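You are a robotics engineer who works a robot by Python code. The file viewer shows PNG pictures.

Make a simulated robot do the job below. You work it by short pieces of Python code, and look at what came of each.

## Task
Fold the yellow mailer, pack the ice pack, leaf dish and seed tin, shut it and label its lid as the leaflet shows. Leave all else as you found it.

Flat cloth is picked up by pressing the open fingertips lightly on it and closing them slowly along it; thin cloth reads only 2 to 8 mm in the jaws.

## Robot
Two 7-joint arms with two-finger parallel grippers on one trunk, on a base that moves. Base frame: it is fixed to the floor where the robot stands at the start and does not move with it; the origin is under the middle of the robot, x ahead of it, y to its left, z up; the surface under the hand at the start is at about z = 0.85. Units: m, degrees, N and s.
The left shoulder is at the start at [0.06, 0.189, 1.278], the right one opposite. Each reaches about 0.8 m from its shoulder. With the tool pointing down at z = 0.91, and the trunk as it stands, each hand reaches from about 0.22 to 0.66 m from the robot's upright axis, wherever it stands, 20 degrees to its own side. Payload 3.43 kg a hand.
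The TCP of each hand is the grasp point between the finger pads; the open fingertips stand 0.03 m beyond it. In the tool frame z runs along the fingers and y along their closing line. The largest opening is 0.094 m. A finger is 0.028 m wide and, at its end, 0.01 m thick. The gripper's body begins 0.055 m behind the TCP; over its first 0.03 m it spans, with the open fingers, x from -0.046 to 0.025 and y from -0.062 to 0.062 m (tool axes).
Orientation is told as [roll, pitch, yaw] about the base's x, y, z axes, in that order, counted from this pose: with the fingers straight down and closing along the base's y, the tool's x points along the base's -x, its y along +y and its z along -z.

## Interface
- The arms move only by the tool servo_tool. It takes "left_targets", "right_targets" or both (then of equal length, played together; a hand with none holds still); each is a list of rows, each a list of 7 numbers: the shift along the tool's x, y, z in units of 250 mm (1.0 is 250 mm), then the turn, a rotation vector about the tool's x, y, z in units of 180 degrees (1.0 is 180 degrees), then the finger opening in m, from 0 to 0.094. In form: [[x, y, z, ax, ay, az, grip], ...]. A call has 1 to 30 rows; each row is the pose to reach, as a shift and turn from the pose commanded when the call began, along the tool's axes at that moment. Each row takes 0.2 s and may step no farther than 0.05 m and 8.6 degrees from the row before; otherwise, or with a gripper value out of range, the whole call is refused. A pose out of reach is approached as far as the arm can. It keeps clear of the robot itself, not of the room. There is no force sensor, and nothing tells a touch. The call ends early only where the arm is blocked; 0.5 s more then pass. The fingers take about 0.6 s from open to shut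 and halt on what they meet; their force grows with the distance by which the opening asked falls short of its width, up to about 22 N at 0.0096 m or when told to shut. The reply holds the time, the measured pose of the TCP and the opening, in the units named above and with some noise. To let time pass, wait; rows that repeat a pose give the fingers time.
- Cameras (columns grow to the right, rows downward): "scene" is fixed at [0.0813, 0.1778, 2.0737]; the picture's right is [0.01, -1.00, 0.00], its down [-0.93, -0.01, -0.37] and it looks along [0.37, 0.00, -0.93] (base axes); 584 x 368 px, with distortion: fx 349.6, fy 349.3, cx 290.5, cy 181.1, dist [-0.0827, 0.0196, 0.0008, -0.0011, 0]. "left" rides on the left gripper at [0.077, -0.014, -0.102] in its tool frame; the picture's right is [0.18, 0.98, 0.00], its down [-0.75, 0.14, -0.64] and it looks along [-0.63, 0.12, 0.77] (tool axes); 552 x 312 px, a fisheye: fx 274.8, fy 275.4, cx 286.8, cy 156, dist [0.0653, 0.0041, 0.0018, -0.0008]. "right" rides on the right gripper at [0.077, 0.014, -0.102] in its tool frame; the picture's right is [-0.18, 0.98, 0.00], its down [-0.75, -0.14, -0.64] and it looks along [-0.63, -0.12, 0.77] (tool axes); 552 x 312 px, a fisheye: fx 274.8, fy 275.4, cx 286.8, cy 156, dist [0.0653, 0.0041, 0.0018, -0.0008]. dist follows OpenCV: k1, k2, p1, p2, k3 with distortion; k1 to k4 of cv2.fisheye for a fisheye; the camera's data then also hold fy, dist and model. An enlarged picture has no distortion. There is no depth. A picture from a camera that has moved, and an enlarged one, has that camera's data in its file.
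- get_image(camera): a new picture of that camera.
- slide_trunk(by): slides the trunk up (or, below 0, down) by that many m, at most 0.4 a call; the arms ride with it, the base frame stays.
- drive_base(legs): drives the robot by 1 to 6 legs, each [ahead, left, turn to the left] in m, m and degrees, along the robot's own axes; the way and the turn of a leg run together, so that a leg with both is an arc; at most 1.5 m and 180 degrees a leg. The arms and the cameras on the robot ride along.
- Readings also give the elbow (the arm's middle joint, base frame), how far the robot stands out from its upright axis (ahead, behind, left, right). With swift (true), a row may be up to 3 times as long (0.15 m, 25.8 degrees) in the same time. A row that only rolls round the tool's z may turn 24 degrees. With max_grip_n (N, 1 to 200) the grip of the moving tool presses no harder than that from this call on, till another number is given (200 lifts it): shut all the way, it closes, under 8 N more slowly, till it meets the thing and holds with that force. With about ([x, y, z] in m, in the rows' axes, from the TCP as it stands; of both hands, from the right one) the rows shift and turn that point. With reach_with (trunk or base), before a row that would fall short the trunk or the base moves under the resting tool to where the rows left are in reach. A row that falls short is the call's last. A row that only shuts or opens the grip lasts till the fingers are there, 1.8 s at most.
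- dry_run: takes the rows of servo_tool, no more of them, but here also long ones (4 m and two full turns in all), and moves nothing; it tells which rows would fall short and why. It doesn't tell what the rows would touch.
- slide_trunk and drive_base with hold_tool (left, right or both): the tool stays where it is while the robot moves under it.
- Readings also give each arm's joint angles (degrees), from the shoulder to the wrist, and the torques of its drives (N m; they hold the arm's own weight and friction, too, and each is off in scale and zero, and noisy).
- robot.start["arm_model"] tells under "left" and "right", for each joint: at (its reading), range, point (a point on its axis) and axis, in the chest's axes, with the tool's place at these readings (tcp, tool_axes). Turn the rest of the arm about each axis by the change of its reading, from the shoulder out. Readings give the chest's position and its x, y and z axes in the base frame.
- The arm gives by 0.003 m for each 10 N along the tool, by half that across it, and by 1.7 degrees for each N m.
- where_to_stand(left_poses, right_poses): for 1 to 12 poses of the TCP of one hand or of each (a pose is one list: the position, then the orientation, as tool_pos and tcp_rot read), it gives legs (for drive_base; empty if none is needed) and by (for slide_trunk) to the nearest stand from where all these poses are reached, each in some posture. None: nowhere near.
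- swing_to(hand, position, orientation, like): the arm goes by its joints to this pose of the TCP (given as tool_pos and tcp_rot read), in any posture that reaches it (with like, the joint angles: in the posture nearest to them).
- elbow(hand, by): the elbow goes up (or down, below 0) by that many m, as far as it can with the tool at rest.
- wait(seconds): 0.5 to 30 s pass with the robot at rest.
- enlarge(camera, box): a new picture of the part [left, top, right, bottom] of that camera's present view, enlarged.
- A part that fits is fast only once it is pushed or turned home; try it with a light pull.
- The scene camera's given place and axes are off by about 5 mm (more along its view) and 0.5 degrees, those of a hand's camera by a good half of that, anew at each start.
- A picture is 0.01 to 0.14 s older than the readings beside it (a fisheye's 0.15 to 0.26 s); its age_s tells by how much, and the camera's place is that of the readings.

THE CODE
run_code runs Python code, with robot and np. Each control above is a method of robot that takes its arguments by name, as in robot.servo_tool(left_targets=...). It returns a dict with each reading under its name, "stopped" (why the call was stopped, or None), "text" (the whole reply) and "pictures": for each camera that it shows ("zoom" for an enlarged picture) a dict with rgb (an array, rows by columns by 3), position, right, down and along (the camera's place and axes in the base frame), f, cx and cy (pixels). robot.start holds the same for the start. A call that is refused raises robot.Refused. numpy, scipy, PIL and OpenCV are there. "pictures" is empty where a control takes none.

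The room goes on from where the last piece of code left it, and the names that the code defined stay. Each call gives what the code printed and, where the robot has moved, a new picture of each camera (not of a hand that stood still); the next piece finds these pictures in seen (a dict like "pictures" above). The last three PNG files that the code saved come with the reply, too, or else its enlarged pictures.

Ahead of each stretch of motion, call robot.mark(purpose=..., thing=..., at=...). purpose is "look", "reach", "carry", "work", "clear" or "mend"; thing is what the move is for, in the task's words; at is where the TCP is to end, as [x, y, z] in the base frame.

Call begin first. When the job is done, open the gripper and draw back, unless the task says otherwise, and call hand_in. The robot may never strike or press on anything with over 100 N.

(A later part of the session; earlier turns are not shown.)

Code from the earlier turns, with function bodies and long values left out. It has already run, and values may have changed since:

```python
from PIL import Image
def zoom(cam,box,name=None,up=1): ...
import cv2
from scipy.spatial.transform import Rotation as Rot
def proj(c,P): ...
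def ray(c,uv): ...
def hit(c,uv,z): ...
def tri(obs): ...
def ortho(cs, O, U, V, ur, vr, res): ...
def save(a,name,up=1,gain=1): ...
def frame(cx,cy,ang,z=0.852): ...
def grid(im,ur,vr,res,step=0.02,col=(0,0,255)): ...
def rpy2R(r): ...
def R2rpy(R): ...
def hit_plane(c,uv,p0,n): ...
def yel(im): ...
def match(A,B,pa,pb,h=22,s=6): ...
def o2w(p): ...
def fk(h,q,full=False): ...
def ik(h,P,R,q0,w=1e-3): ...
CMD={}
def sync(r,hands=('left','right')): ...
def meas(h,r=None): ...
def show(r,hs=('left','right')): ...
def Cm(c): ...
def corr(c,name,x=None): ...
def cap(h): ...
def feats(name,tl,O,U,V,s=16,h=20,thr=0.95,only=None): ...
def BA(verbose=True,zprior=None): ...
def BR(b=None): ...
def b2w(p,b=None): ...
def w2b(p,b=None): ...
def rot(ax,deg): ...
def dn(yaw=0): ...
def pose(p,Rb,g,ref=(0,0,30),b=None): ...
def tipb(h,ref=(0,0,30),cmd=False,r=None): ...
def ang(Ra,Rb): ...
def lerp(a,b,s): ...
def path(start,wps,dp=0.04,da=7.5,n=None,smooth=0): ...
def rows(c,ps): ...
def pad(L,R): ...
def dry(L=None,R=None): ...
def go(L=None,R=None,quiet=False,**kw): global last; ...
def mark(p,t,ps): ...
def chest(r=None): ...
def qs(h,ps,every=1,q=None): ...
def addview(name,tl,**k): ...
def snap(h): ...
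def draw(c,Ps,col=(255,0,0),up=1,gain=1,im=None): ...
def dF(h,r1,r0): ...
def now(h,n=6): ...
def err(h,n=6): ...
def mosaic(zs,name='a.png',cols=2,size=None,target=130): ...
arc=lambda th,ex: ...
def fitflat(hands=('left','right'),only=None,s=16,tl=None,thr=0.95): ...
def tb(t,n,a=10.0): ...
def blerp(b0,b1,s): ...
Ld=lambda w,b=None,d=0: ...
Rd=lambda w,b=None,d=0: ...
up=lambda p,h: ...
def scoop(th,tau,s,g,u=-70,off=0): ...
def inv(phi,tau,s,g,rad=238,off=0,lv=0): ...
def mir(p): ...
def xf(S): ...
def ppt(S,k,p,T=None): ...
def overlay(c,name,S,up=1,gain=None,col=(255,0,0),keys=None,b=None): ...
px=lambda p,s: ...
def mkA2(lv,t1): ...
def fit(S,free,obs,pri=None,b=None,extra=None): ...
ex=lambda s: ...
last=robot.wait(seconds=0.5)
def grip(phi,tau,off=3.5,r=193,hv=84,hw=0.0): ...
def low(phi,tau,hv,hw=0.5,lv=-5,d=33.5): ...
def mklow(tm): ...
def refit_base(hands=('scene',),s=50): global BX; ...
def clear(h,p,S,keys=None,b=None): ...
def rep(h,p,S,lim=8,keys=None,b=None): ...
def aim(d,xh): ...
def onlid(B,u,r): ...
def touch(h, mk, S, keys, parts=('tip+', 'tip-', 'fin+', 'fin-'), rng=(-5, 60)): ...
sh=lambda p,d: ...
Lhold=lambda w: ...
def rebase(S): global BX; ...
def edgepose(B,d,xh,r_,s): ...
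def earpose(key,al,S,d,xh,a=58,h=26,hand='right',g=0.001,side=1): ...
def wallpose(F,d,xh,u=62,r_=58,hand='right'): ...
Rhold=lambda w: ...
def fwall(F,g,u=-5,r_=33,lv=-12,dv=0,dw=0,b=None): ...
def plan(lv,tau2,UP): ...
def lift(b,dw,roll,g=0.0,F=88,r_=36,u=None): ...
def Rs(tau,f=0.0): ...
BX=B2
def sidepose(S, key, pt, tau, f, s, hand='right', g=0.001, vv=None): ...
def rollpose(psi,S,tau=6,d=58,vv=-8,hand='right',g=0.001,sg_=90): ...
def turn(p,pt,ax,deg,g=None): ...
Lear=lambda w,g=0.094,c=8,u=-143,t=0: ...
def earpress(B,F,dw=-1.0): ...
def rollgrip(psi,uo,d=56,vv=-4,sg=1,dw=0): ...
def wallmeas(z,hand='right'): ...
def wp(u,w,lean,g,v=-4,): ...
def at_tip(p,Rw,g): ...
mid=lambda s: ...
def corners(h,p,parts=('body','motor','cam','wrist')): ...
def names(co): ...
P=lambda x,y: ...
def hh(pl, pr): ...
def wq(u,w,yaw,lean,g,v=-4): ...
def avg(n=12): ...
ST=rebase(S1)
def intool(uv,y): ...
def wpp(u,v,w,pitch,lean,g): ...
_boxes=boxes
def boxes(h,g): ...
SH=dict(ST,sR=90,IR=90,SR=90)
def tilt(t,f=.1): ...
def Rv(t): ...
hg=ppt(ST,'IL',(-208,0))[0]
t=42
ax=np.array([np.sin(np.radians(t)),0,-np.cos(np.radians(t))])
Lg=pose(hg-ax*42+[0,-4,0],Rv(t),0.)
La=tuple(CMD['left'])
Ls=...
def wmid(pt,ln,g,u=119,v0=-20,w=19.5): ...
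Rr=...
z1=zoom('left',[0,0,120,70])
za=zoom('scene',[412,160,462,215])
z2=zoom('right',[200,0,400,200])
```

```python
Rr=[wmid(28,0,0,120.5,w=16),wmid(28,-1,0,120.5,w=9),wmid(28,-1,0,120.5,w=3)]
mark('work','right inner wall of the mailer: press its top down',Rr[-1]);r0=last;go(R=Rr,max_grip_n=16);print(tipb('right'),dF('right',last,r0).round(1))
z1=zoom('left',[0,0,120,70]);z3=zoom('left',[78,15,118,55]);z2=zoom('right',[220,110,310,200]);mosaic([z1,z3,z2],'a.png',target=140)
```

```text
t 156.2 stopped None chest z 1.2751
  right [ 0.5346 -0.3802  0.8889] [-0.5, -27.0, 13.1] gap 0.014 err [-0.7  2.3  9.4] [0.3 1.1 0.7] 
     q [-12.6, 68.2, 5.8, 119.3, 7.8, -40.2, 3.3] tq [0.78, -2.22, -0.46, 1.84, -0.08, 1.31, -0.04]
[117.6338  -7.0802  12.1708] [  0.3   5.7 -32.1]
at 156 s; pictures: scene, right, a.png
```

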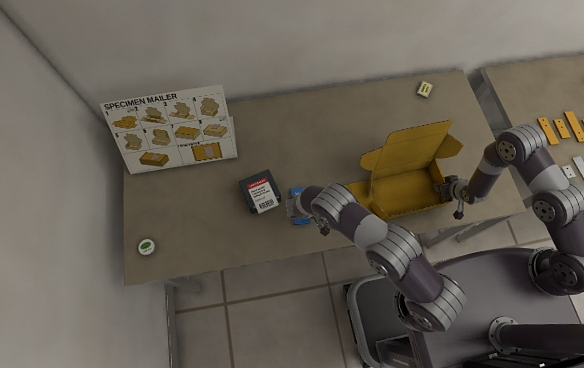

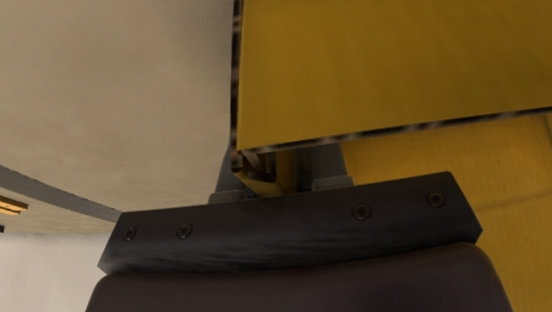

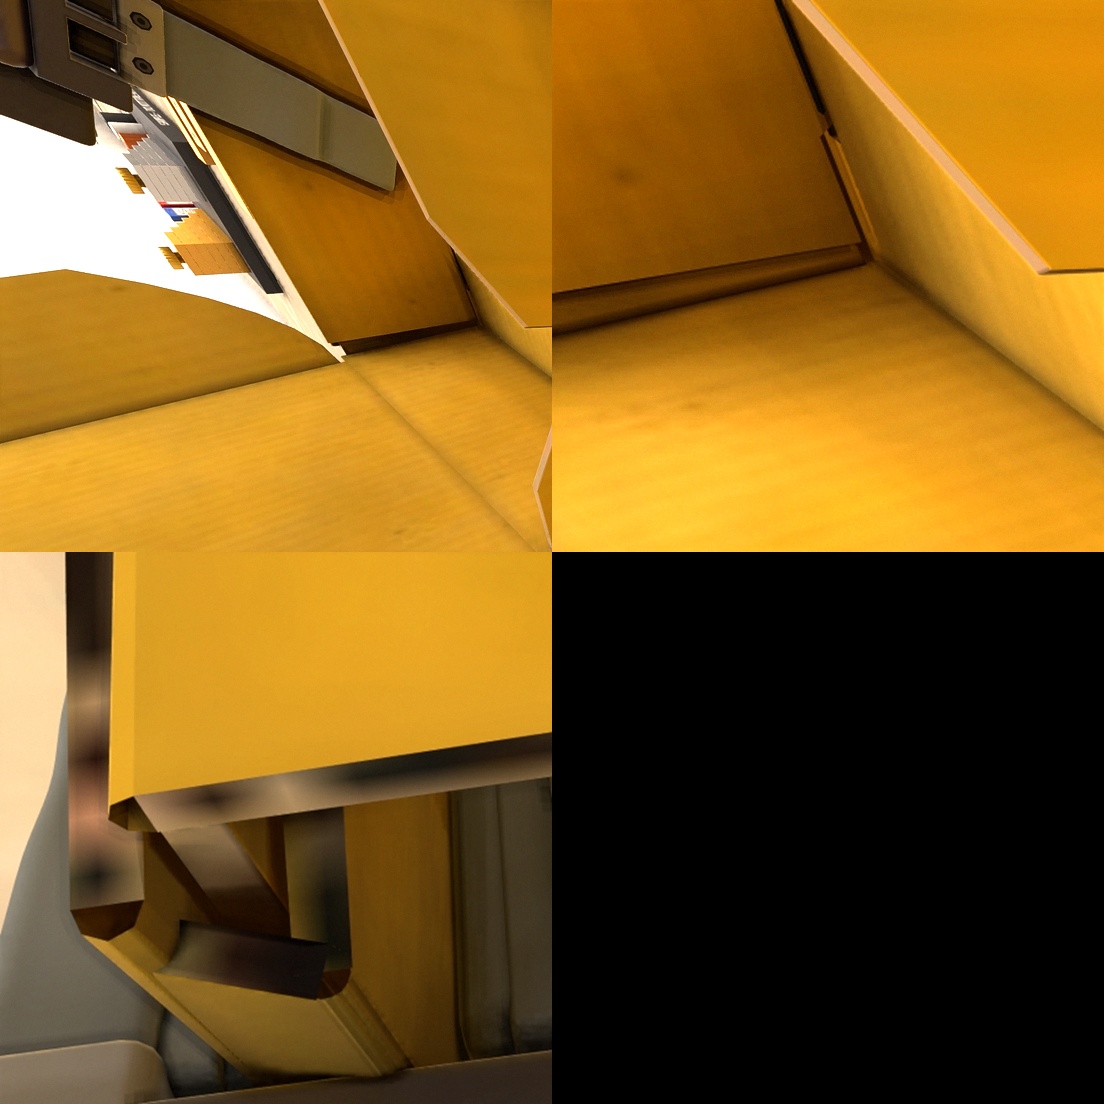

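```python
z3=zoom('left',[84,8,112,40]);za=zoom('scene',[420,167,436,187]);z4=zoom('left',[205,0,255,50]);z5=zoom('left',[205,130,255,200])
def big(z,box,k,gain=2.2):
    a=z['rgb'][box[1]:box[3],box[0]:box[2]].astype(float);a=255*(np.clip(a*gain/255,0,1))**.7
    return cv2.resize(a.astype(np.uint8),None,fx=k,fy=k,interpolation=cv2.INTER_CUBIC)
print(z3['rgb'].shape,za['rgb'].shape)
mosaic([big(z3,(130,60,406,336),2),big(za,(230,60,410,240),3.06,1.8),z4,z5],'a.png')
```

```text
(552, 552, 3) (372, 584, 3)
at 156 s; pictures: a.png
```

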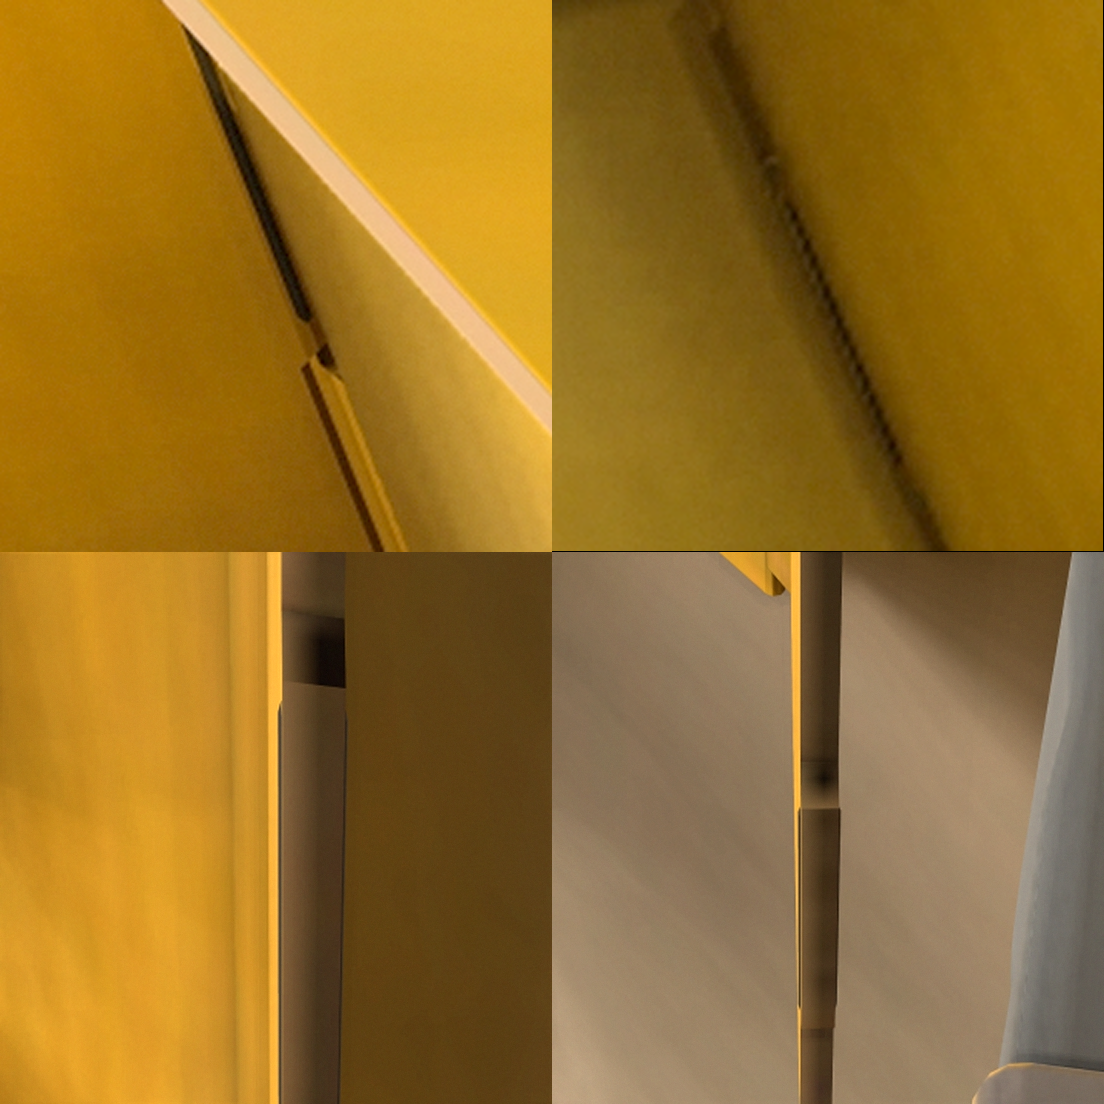

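```python
Rr=[wmid(28,-1,0,120,w=1),wmid(28,-1,0,120,w=-1)]
go(R=Rr,max_grip_n=7);print(tipb('right'),dF('right',last,r0).round(1))
z3=zoom('left',[84,8,112,40]);z2=zoom('right',[220,110,310,200]);mosaic([big(z3,(130,60,406,336),2),z2],'a.png',target=140)
```

```text
t 156.9 stopped None chest z 1.2752
  right [ 0.5357 -0.3815  0.8881] [-0.3, -26.2, 12.8] gap 0.0141 err [ 0.5  0.5 12.6] [0.3 1.9 0.5] 
     q [-12.5, 68.3, 5.6, 118.8, 7.5, -38.8, 3.4] tq [-0.04, -0.04, 1.06, 2.39, -0.6, 1.62, 0.05]
[119.1069  -6.6536  11.1826] [ -2.7   5.7 -37.8]
at 157 s; pictures: scene, a.png
```

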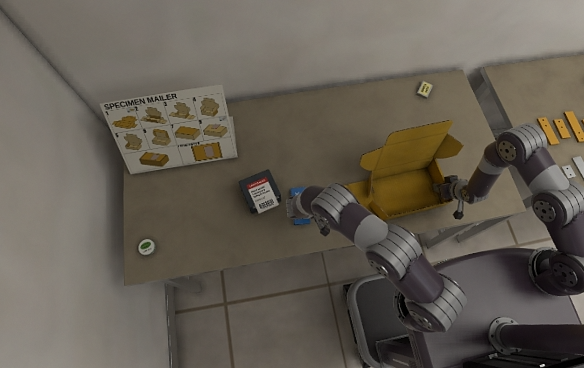

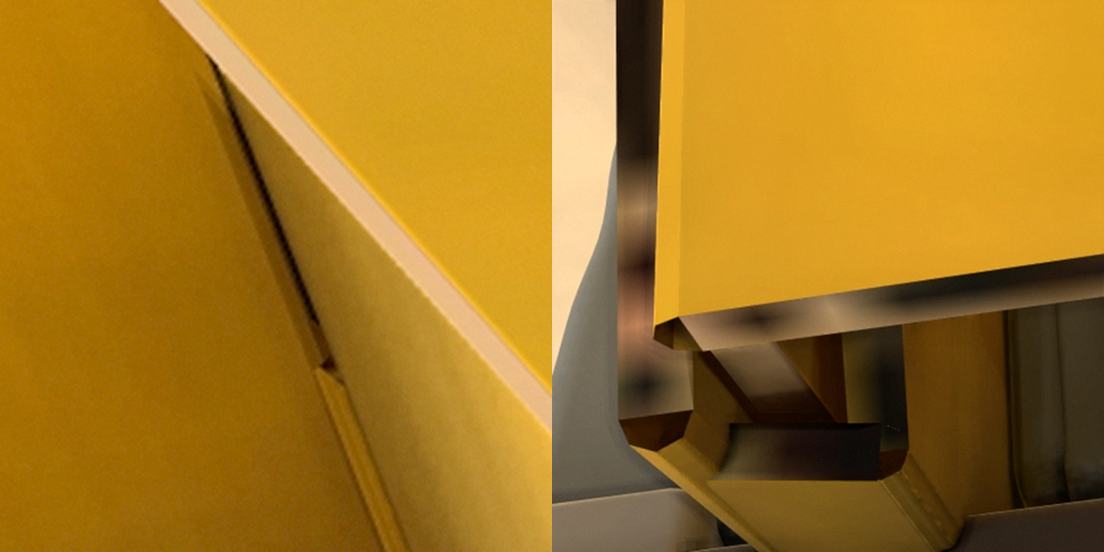

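```python
Rr=[wmid(28,-1,30,120,w=4),wmid(28,-.5,34,120,w=14),wmid(27,0,36,120,w=26)]
mark('clear','right wall of the mailer',Rr[-1]);go(R=Rr,max_grip_n=200)
z3=zoom('left',[84,8,112,40]);z2=zoom('right',[200,60,340,200]);z1=zoom('left',[0,0,120,70]);za=zoom('scene',[412,160,462,215]);mosaic([big(z3,(130,60,406,336),2),z2,z1,za],'a.png',target=140)
```

```text
t 159.1 stopped None chest z 1.2747
  right [ 0.5346 -0.3819  0.9016] [0.7, -26.9, 12.5] gap 0.036 err [-0.7  0.6 -1.1] [0.6 0.2 0.7] 
     q [-12.0, 65.5, 6.3, 121.3, 6.3, -40.0, 4.4] tq [0.38, -14.26, -5.43, 1.3, 0.04, -0.56, 0.05]
at 159 s; pictures: scene, right, a.png
```

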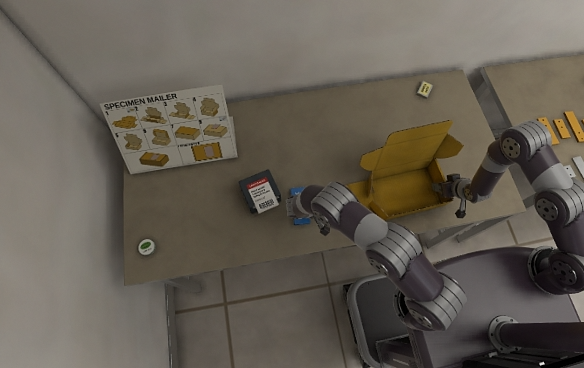

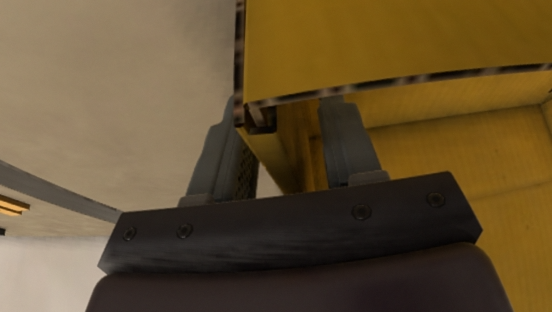

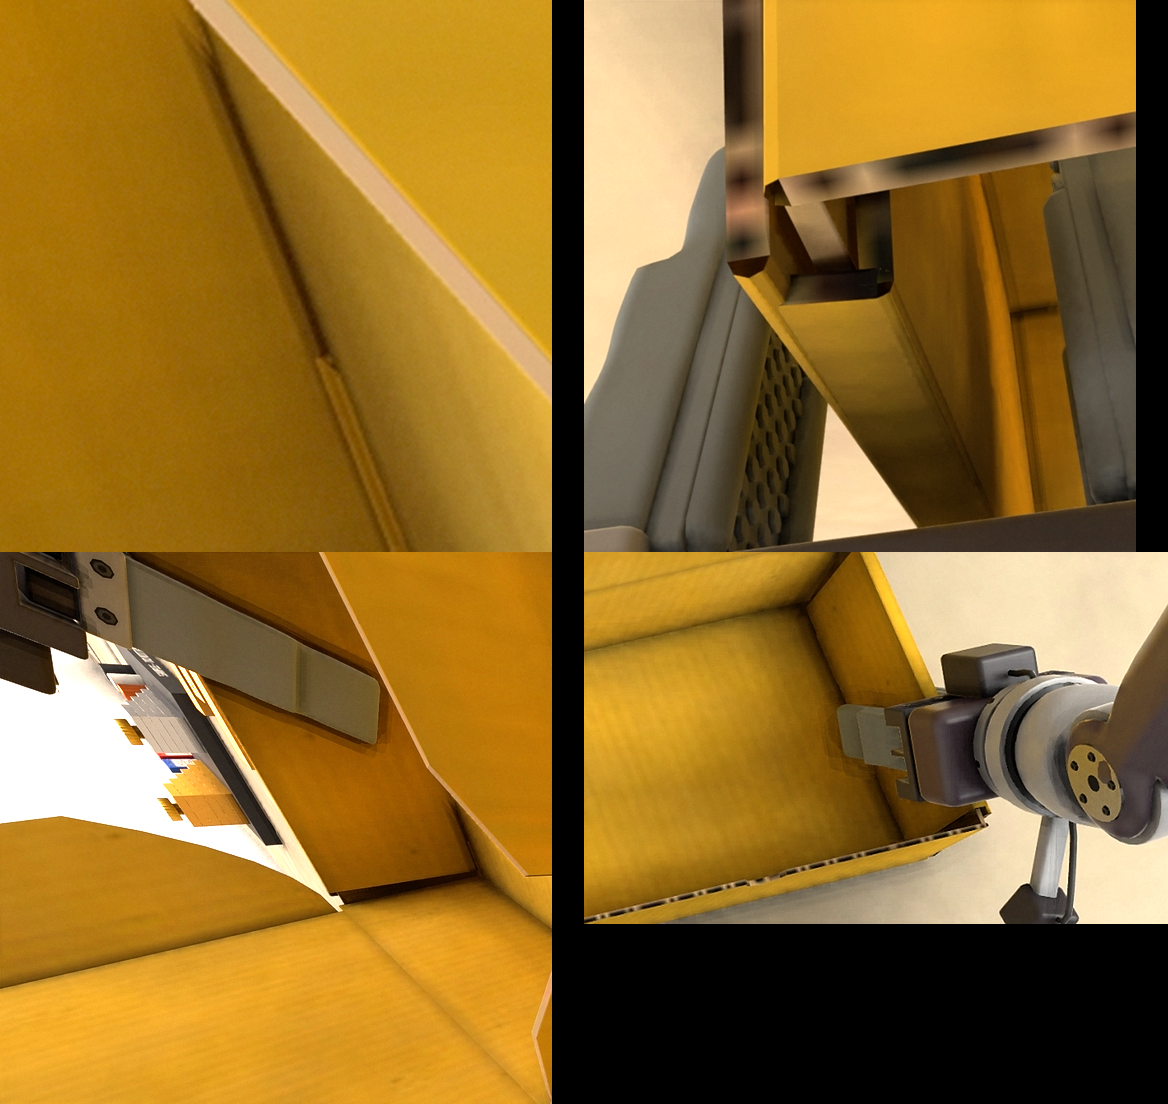

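```python
ST.update(SR=90,sR=90,IR=90)
zs=zoom('scene',[320,115,480,225]);cl=snap('left')
Image.fromarray(overlay(zs,'scene',ST,2)).save('s.png');Image.fromarray(overlay(cl,'left',ST,2)).save('l.png')
```

```text
at 159 s; pictures: s.png, l.png
```

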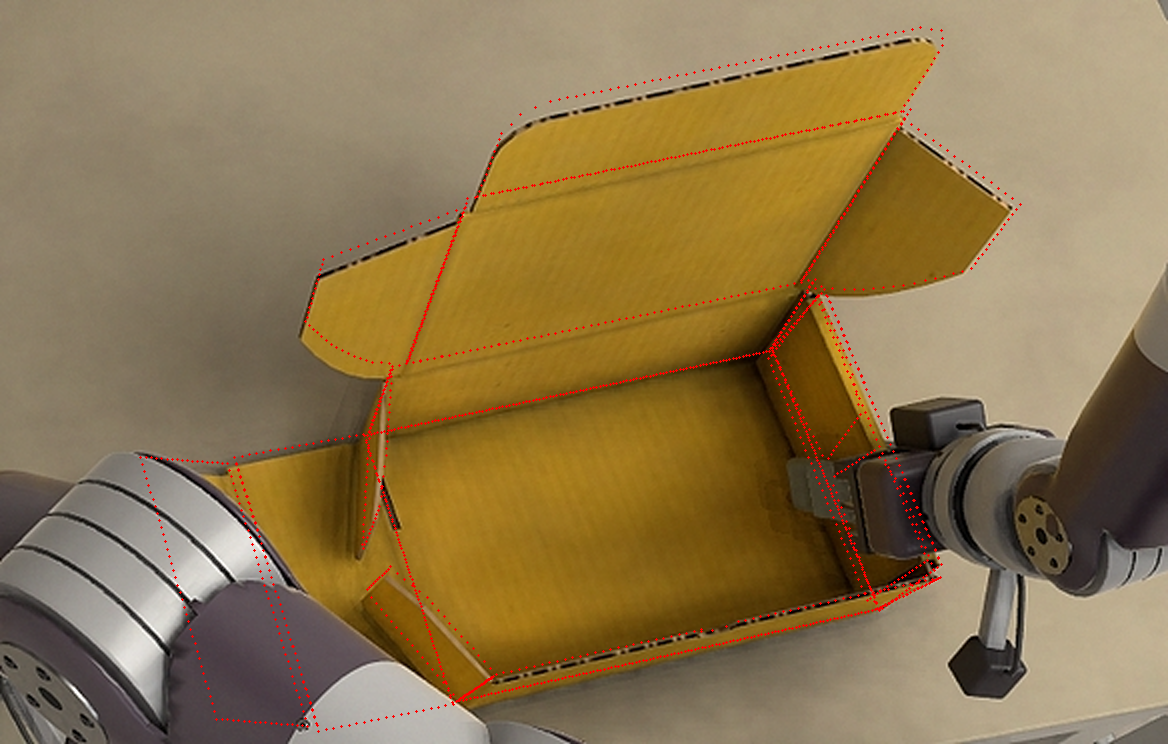

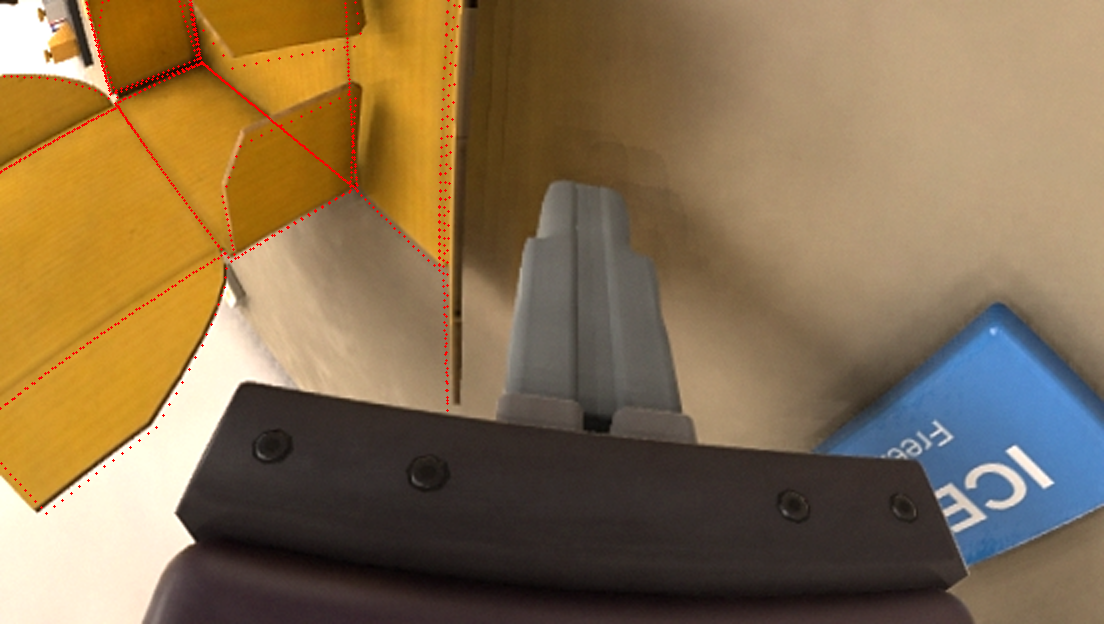

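```python
obs=[(zs,'scene',P(463,214),'lid',(-114,316.4)),(zs,'scene',P(902,120),'lid',(114,316.4)),(zs,'scene',P(492,682),'F',(-122,-157)),(zs,'scene',P(937,578),'F',(122,-157)),
(zs,'scene',P(383,478),'base',(-118.5,60,2)),(zs,'scene',P(398,528),'base',(-118.5,26,2)),(zs,'scene',P(1014,210),'wR',(181.5,286)),(zs,'scene',P(317,277),'wL',(-181.5,286)),(zs,'scene',P(226,469),'SL',(-202,82)),
(zs,'scene',P(385,574),'eFL',(-198.5,-139.6)),(zs,'scene',P(358,559),'eBL',(-198.5,88.5)),(zs,'scene',P(759,359),'base',(117,79,2)),
(cl,'left',P(358,189),'base',(-124,81)),(cl,'left',P(232,260),'eBL',(-121.5,155.5)),(cl,'left',P(242,134),'eBL',(-198.5,139.6)),(cl,'left',P(233,57),'eFL',(-198.5,-139.6)),(cl,'left',P(440,267),'SL',(-202,82)),(cl,'left',P(457,403),'IL',(-283,75.4)),(cl,'left',P(38,511),'wL',(-181.5,286))]
ST=rebase(fit(ST,['du','dv','yaw','B','F','lid','wR','wL','eBL','eFL','SL','IL'],obs));print(BX,tipb('right',cmd=True))
cb=ppt(ST,'eBL',(-174,152))[0];cf=ppt(ST,'eFL',(-174,-152))[0];print(cb,cf)
Ra=tuple(CMD['right']);t0=tipb('right',cmd=True)
Rz=pose([(cb[0]+cf[0])/2+3,(cb[1]+cf[1])/2,86],dn(90),(cb[1]-cf[1]-10)/1000)
Rr=[wpp(t0[0],t0[1]-4,52,21,0,36),wpp(t0[0],t0[1]-7,82,14,0,38),wpp(t0[0]-6,t0[1]-8,102,7,0,42)]
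Rr.append(pose([t0[0]-22,-12,110],rot('u',0.5)@dn(4),.046))
us=[72,48,23,-2,-27,-52,-76,-98,-116,-130,Rz and (cb[0]+cf[0])/2+3];ws=[113,114,114,114,114,113,111,107,101,94,86]
for i,(u,w) in enumerate(zip(us,ws)):
    s=(i+1)/len(us);Rr.append(pose([u,-12*(1-s**2)+s**2*(cb[1]+cf[1])/2,w],dn(4+86*s),.046+(Rz[2]-.046)*s))
for p in Rr: print(rep('right',p,ST,12))
Lz=sidepose(ST,'IL',(-283,-6,1),38,.1,31,hand='left');La=tuple(CMD['left'])
Ls=[La]*(len(Rr)-3)+[lerp(La,Lz,s) for s in(.3,.7,.95)];print(w2b(Lz[0]+Lz[1]@[0,0,.03]),hh(Lz,Rr[-1]))
qs('right',Rr);dry(Ls,Rr)
```

```text
{'du': -4.7, 'dv': -3.3, 'yaw': 0.8, 'B': 83.9, 'F': 85.4, 'lid': 0.9, 'wR': 43.4, 'wL': 0.2, 'eBL': 68.4, 'eFL': 65.4, 'SL': 5.0, 'IL': 17.9} res [0.2 1.3 0.9 0.6 2.4 1.1 0.2 1.  2.2 1.2 0.7 1.5 2.3 3.1 0.9 1.1 1.9 1.8 0.9]
{'c': array([ 0.5262, -0.2581]), 'a': 12.93519773435104} [123.5101  -5.3223  26.    ]
[-140.8098   39.9956   76.7827] [-143.3816  -39.17     75.6237]
fin+/IR:9 fin+/sR:9 tip+/IR:11 tip+/sR:12













tip-/eBL:8 tip+/eFL:9
[-260.4494   -2.9154   21.9896] 96
right 0 [-11.  60.   3. 123.   7. -28.   2.] 0.0 0.0
right 1 [-11.  55.  -0. 124.   9. -12.  -1.] 0.0 0.0
right 2 [-11.  46.  10. 113. -15.   4.  24.] 0.0 0.0
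right 3 [-13.  48.   7. 108.  -0.  16.   7.] 0.0 0.0
right 4 [-17.  49.   6. 107.   0.  19.   3.] 0.0 0.0
right 5 [-20.  50.   5. 105.   0.  20.  -2.] 0.0 0.0
right 6 [-24.  51.   4. 103.   0.  22.  -6.] 0.0 0.0
right 7 [-27.  52.   4. 101.   0.  23. -11.] 0.0 0.0
right 8 [-30.  54.   3.  98.   0.  26. -16.] 0.0 0.0
right 9 [-33.  56.   2.  95.   0.  28. -21.] 0.0 0.0
right 10 [-35.  58.   1.  91.   0.  30. -26.] 0.0 0.0
right 11 [-37.  61.  -1.  87.   0.  32. -31.] 0.0 0.0
right 12 [-39.  63.  -1.  84.   0.  34. -38.] 0.0 0.0
right 13 [-40.  66.  -2.  80.   0.  36. -44.] 0.0 0.0
right 14 [-41.  69.  -3.  77.   0.  37. -51.] 0.0 0.0
dry: every row is in reach
at 159 s; pictures: scene
```

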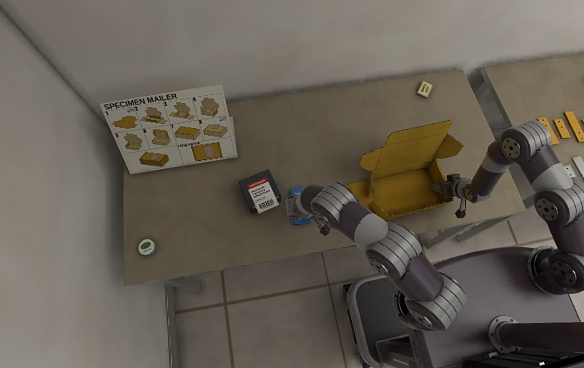

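```python
mark('reach','left ears of the mailer',Rr[-1]);go(Ls,Rr)
cl=snap('left');cr=snap('right')
def ovh(im,c,name,h,up=2,col=(0,255,255)):
    c=corr(c,name);p=CMD[h]
    for n in('tip+','tip-'):
        bx=boxes(h,p[2])[n];C=np.array([[x,y,30] for x,y in[(bx[0][0],bx[1][0]),(bx[0][1],bx[1][0]),(bx[0][1],bx[1][1]),(bx[0][0],bx[1][1])]])/1000@p[1].T+p[0]
        cv2.polylines(im,[((proj(c,C)+.5)*up-.5).round().astype(np.int32)],True,col,1)
    return im
Image.fromarray(ovh(overlay(cl,'left',ST,2),cl,'left','right')).save('l.png');Image.fromarray(ovh(overlay(cr,'right',ST,2),cr,'right','right')).save('r.png')
```

```text
t 163.3 stopped None chest z 1.2742
  left [0.4603 0.0147 0.8977] [-37.9, -5.0, 16.6] gap 0.0001 err [2.3 1.1 1.9] [ 0.4 -0.4  0.2] 
     q [32.1, 62.9, 26.5, 76.9, 56.0, 44.4, -79.5] tq [0.7, -14.29, -7.65, -1.65, 0.11, 0.64, 0.02]
  right [ 0.4918 -0.1217  0.9681] [0.1, -0.6, 103.5] gap 0.0692 err [-3.7  0.7  2.1] [0.6 0.2 0.6] 
     q [-41.0, 70.4, -9.3, 83.3, 0.8, 35.2, -52.4] tq [0.49, -18.83, -8.21, -1.17, -0.05, 0.01, 0.0]
at 163 s; pictures: scene, right, left, l.png, r.png
```

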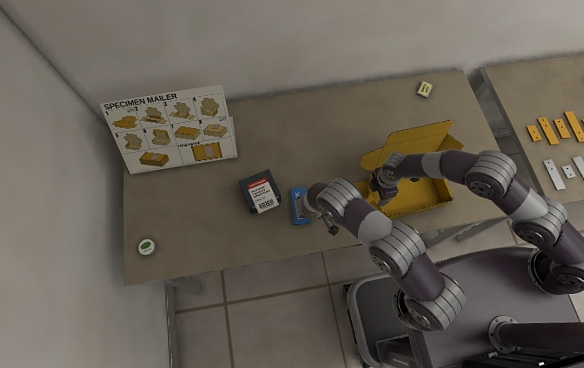

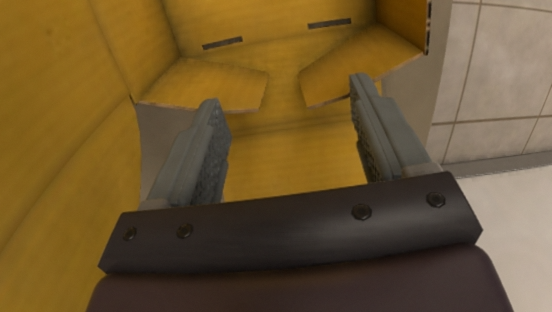

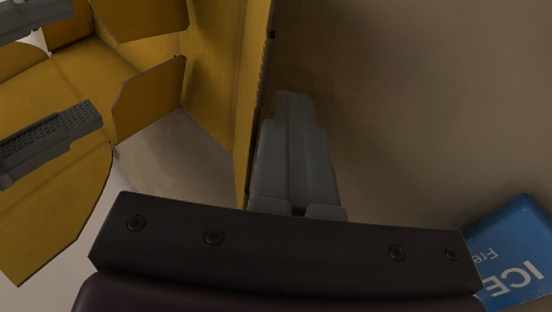

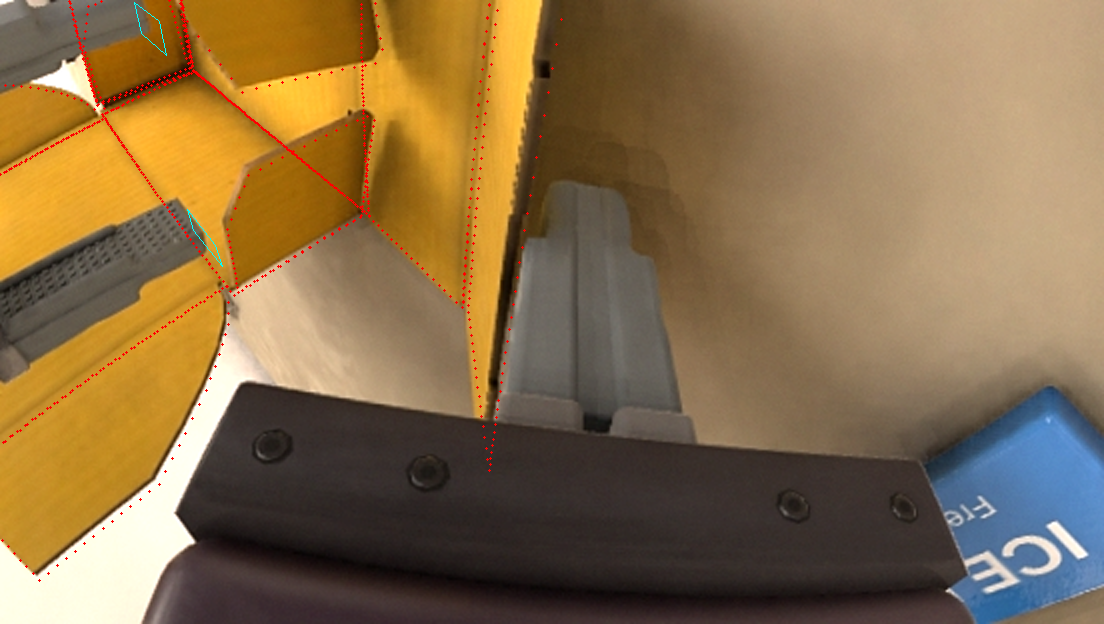

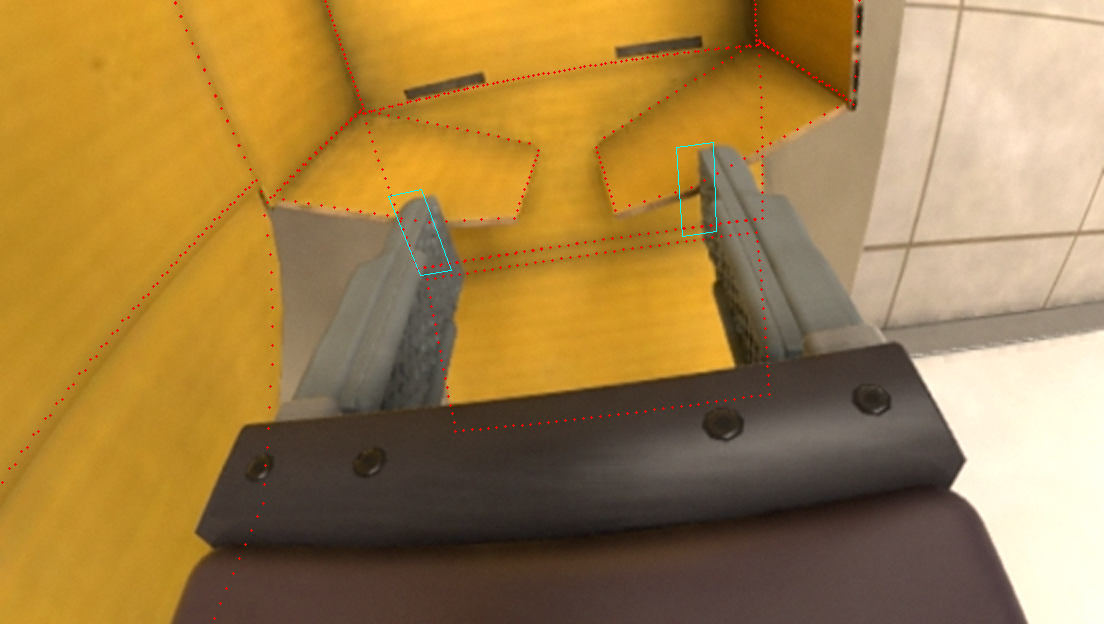

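```python
def fix(h,dp,dr=(0,0,0)):
    CMD[h][0]=CMD[h][0]+np.array(dp)/1000;CMD[h][1]=Rot.from_rotvec(np.radians(dr)).as_matrix()@CMD[h][1]
fix('right',(-4,.5,2.5),(.55,.25,.68));fix('left',(1.5,.8,.8))
Rr=[pose([-139,0,77],dn(90),.0692),pose([-137,0,73.5],dn(90),.0692),pose([-128,0,72.5],dn(90),.061),pose([-119,0,72.5],dn(90),.054)]
La=tuple(CMD['left'])
def lt(u,w,t,v=-4,g=.001,f=.1): return pose([u,v,w],tilt(t,f),g)
Ls=[lt(-250,29,38),lt(-233,41,38),lt(-210,49,39),lt(-193,48,41),lt(-176,50,42)]
for p,(sl,il) in zip(Ls,[(8,36),(15,40),(28,45),(40,40),(52,34)]): print(rep('left',p,dict(ST,SL=sl,sL=il/2,IL=il/2,eBL=90,eFL=90),8),hh(p,Rr[-1]))
qs('left',Ls);r=dry([La]*4+Ls,Rr)
if 'every row' in r['text']:
    mark('work','left ears of the mailer',Rr[-1]);r0=last;go(R=Rr);print(dF('right',last,r0).round(1))
    cl=snap('left');cr=snap('right');S=dict(ST,B=88,F=88,eBL=89,eFL=89)
    Image.fromarray(overlay(cl,'left',S,2)).save('l.png');Image.fromarray(overlay(cr,'right',S,2)).save('r.png')
```

```text
fin-/IL:-3 tip-/IL:5 96
fin-/IL:-2 tip-/IL:3 76
tip-/IL:0 fin-/IL:2 53
tip-/sL:-1 tip-/IL:-1 tip-/SL:1 fin-/IL:3 41
tip-/SL:-1 tip-/sL:-0 fin-/IL:2 tip-/IL:2 fin-/sL:6 26
left 0 [ 31.  61.  27.  78.  57.  44. -80.] 0.0 0.0
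left 1 [ 28.  58.  29.  81.  60.  43. -80.] 0.0 0.0
left 2 [ 26.  56.  30.  83.  64.  43. -82.] 0.0 0.0
left 3 [ 24.  56.  31.  83.  67.  44. -83.] 0.0 0.0
left 4 [ 22.  56.  32.  83.  69.  45. -84.] 0.0 0.0
dry: every row is in reach
t 164.6 stopped None chest z 1.2742
  right [ 0.5006 -0.1406  0.9554] [-0.2, -0.3, 103.0] gap 0.0528 err [1.  1.5 2.9] [ 0.3 -0.1  0.1] 
     q [-38.9, 70.7, -8.0, 84.4, 0.3, 32.5, -53.7] tq [0.59, -14.07, -5.91, 0.18, -0.31, 0.41, 0.0]
[ 1.7 -0.4 -7.4]
at 165 s; pictures: scene, right, l.png, r.png
```

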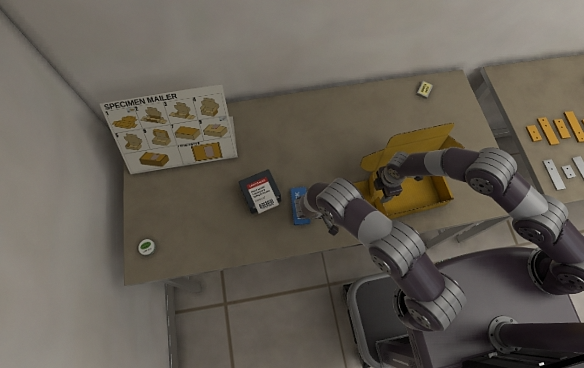

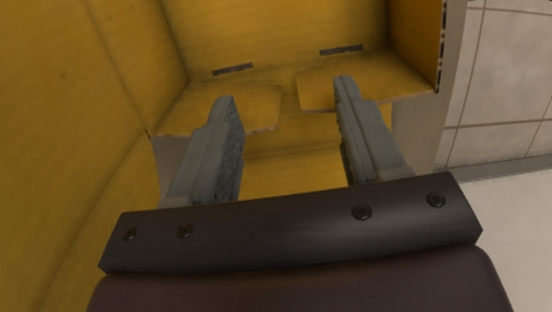

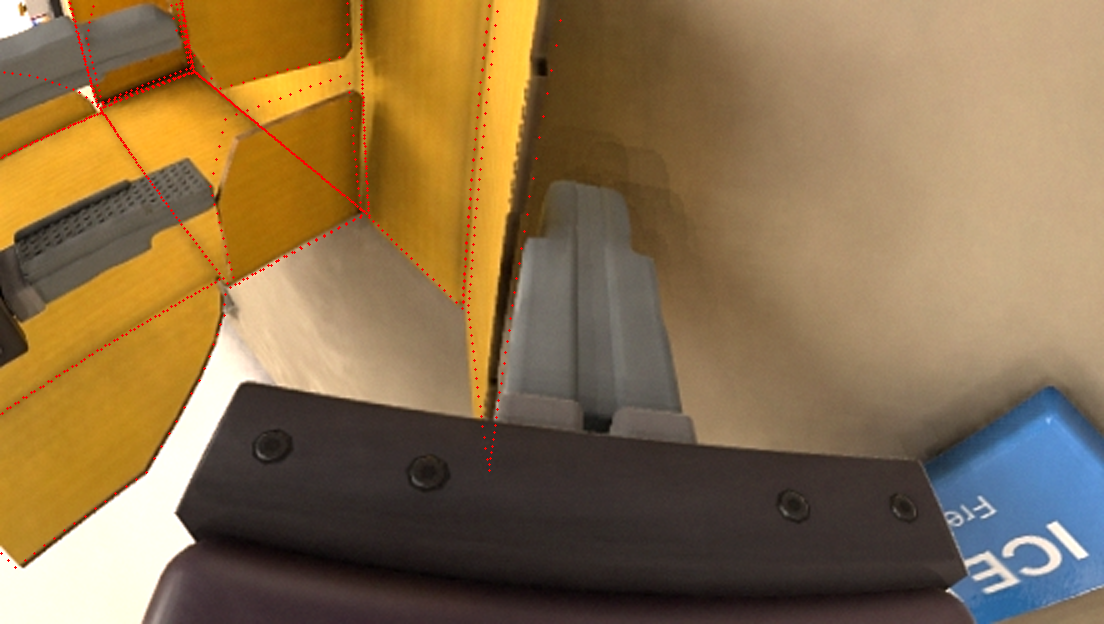

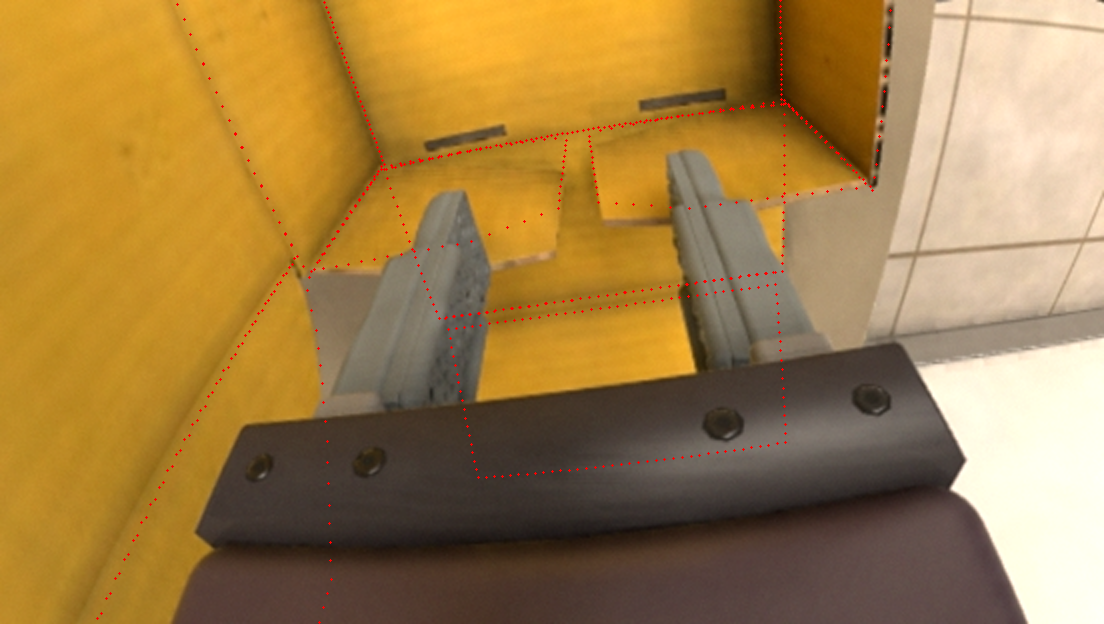

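```python
mark('work','left side wall of the mailer',Ls[3]);r0=last;go(Ls[:4]);print(dF('left',last,r0).round(1),dF('right',last,r0).round(1))
cl=snap('left');cr=snap('right');S=dict(ST,B=87,F=88,eBL=86,eFL=86,SL=40,sL=20,IL=20)
Image.fromarray(overlay(cl,'left',S,2)).save('l.png');Image.fromarray(overlay(cr,'right',S,2)).save('r.png')
```

```text
t 165.8 stopped None chest z 1.2742
  left [ 0.474  -0.0547  0.9206] [-40.6, -4.7, 17.0] gap 0.0001 err [ 2.2 -2.3  0.1] [ 0.6 -0.2  0.4] 
     q [23.7, 55.0, 32.3, 83.2, 68.2, 43.5, -84.0] tq [-0.22, -12.57, -7.42, -1.3, 0.01, 1.52, 0.05]
[ 4.7 -0.2 -0.2] [-4.4  0.1  2.1]
at 166 s; pictures: scene, left, l.png, r.png
```

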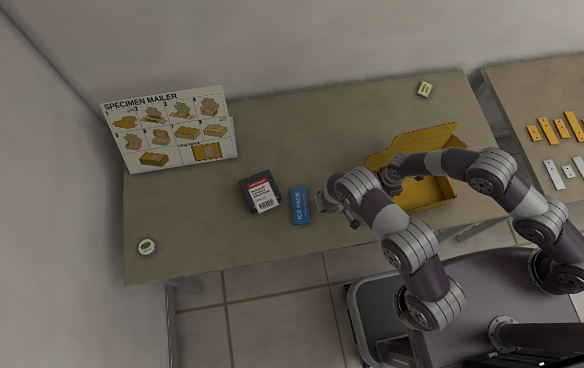

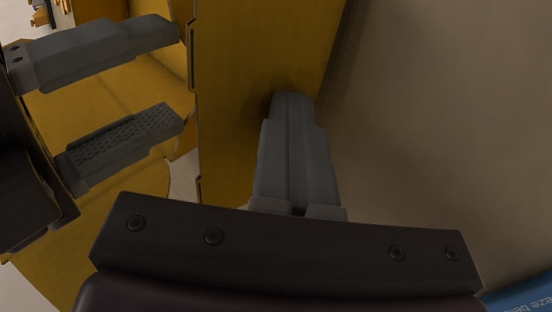

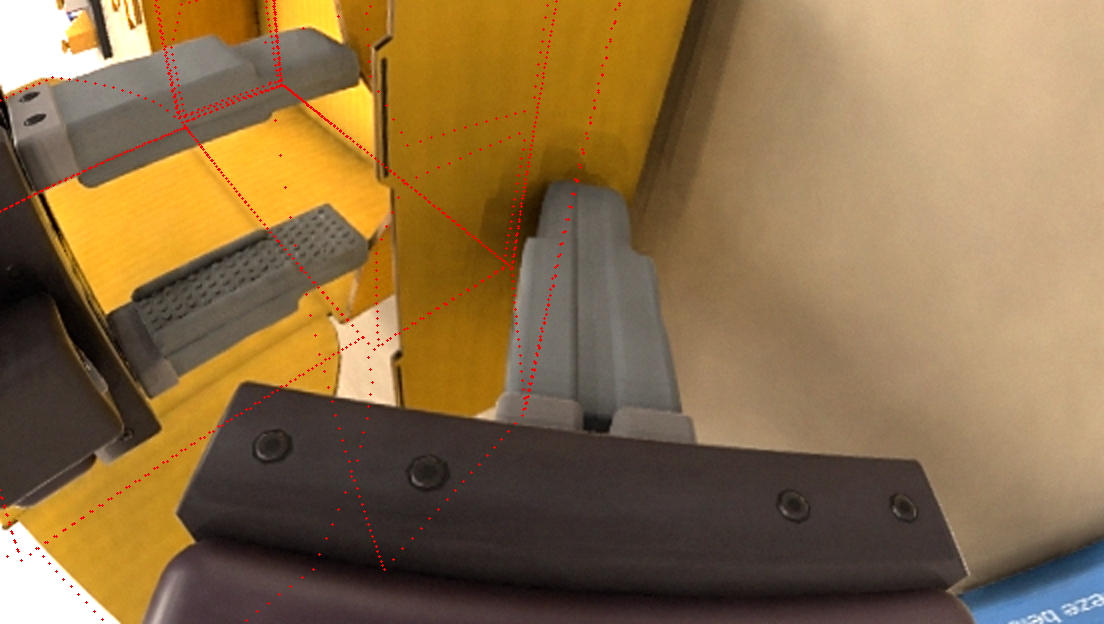

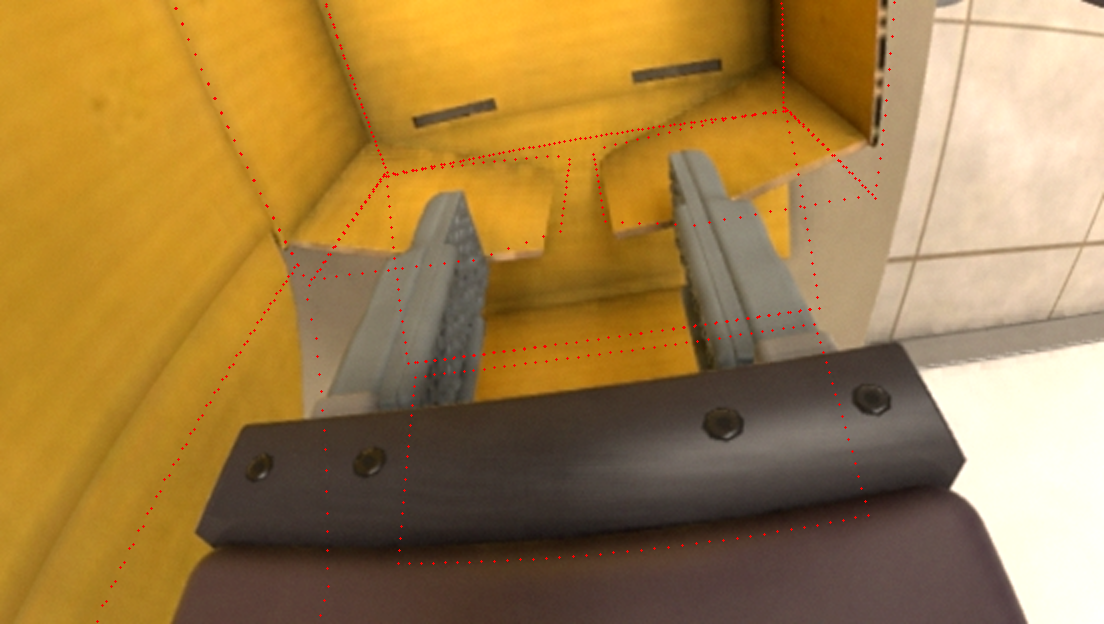

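```python
La=tuple(CMD['left']);Lz=pose([-246,-4,98],Rv(38),.05)
Ls=[pose([-213,-4,58],BR().T@lerp(La,Lz,.3)[1],.001),pose([-234,-4,79],BR().T@lerp(La,Lz,.7)[1],.001),(Lz[0],Lz[1],.001),Lz]
Ls=Ls[:2]+[Lz]
r=dry(Ls)
if 'every row' in r['text']:
    mark('mend','left inner panel of the mailer',Lz);go(Ls)
    cl=snap('left');cr=snap('right');S=dict(ST,B=86,F=87,eBL=68,eFL=68,SL=8,sL=25,IL=25,du=13)
    Image.fromarray(overlay(cl,'left',S,2)).save('l.png');Image.fromarray(overlay(cr,'right',S,2)).save('r.png')
```

```text
dry: every row is in reach
t 166.9 stopped None chest z 1.2742
  left [ 0.462  -0.0025  0.9724] [-37.4, -0.4, 13.0] gap 0.0498 err [-1.1 -1.3  0.8] [ 0.7 -0.3  0.1] 
     q [28.6, 51.1, 24.3, 85.4, 47.1, 48.3, -67.5] tq [0.7, -14.06, -8.48, -1.82, 0.08, 0.6, 0.04]
at 167 s; pictures: scene, left, l.png, r.png
```

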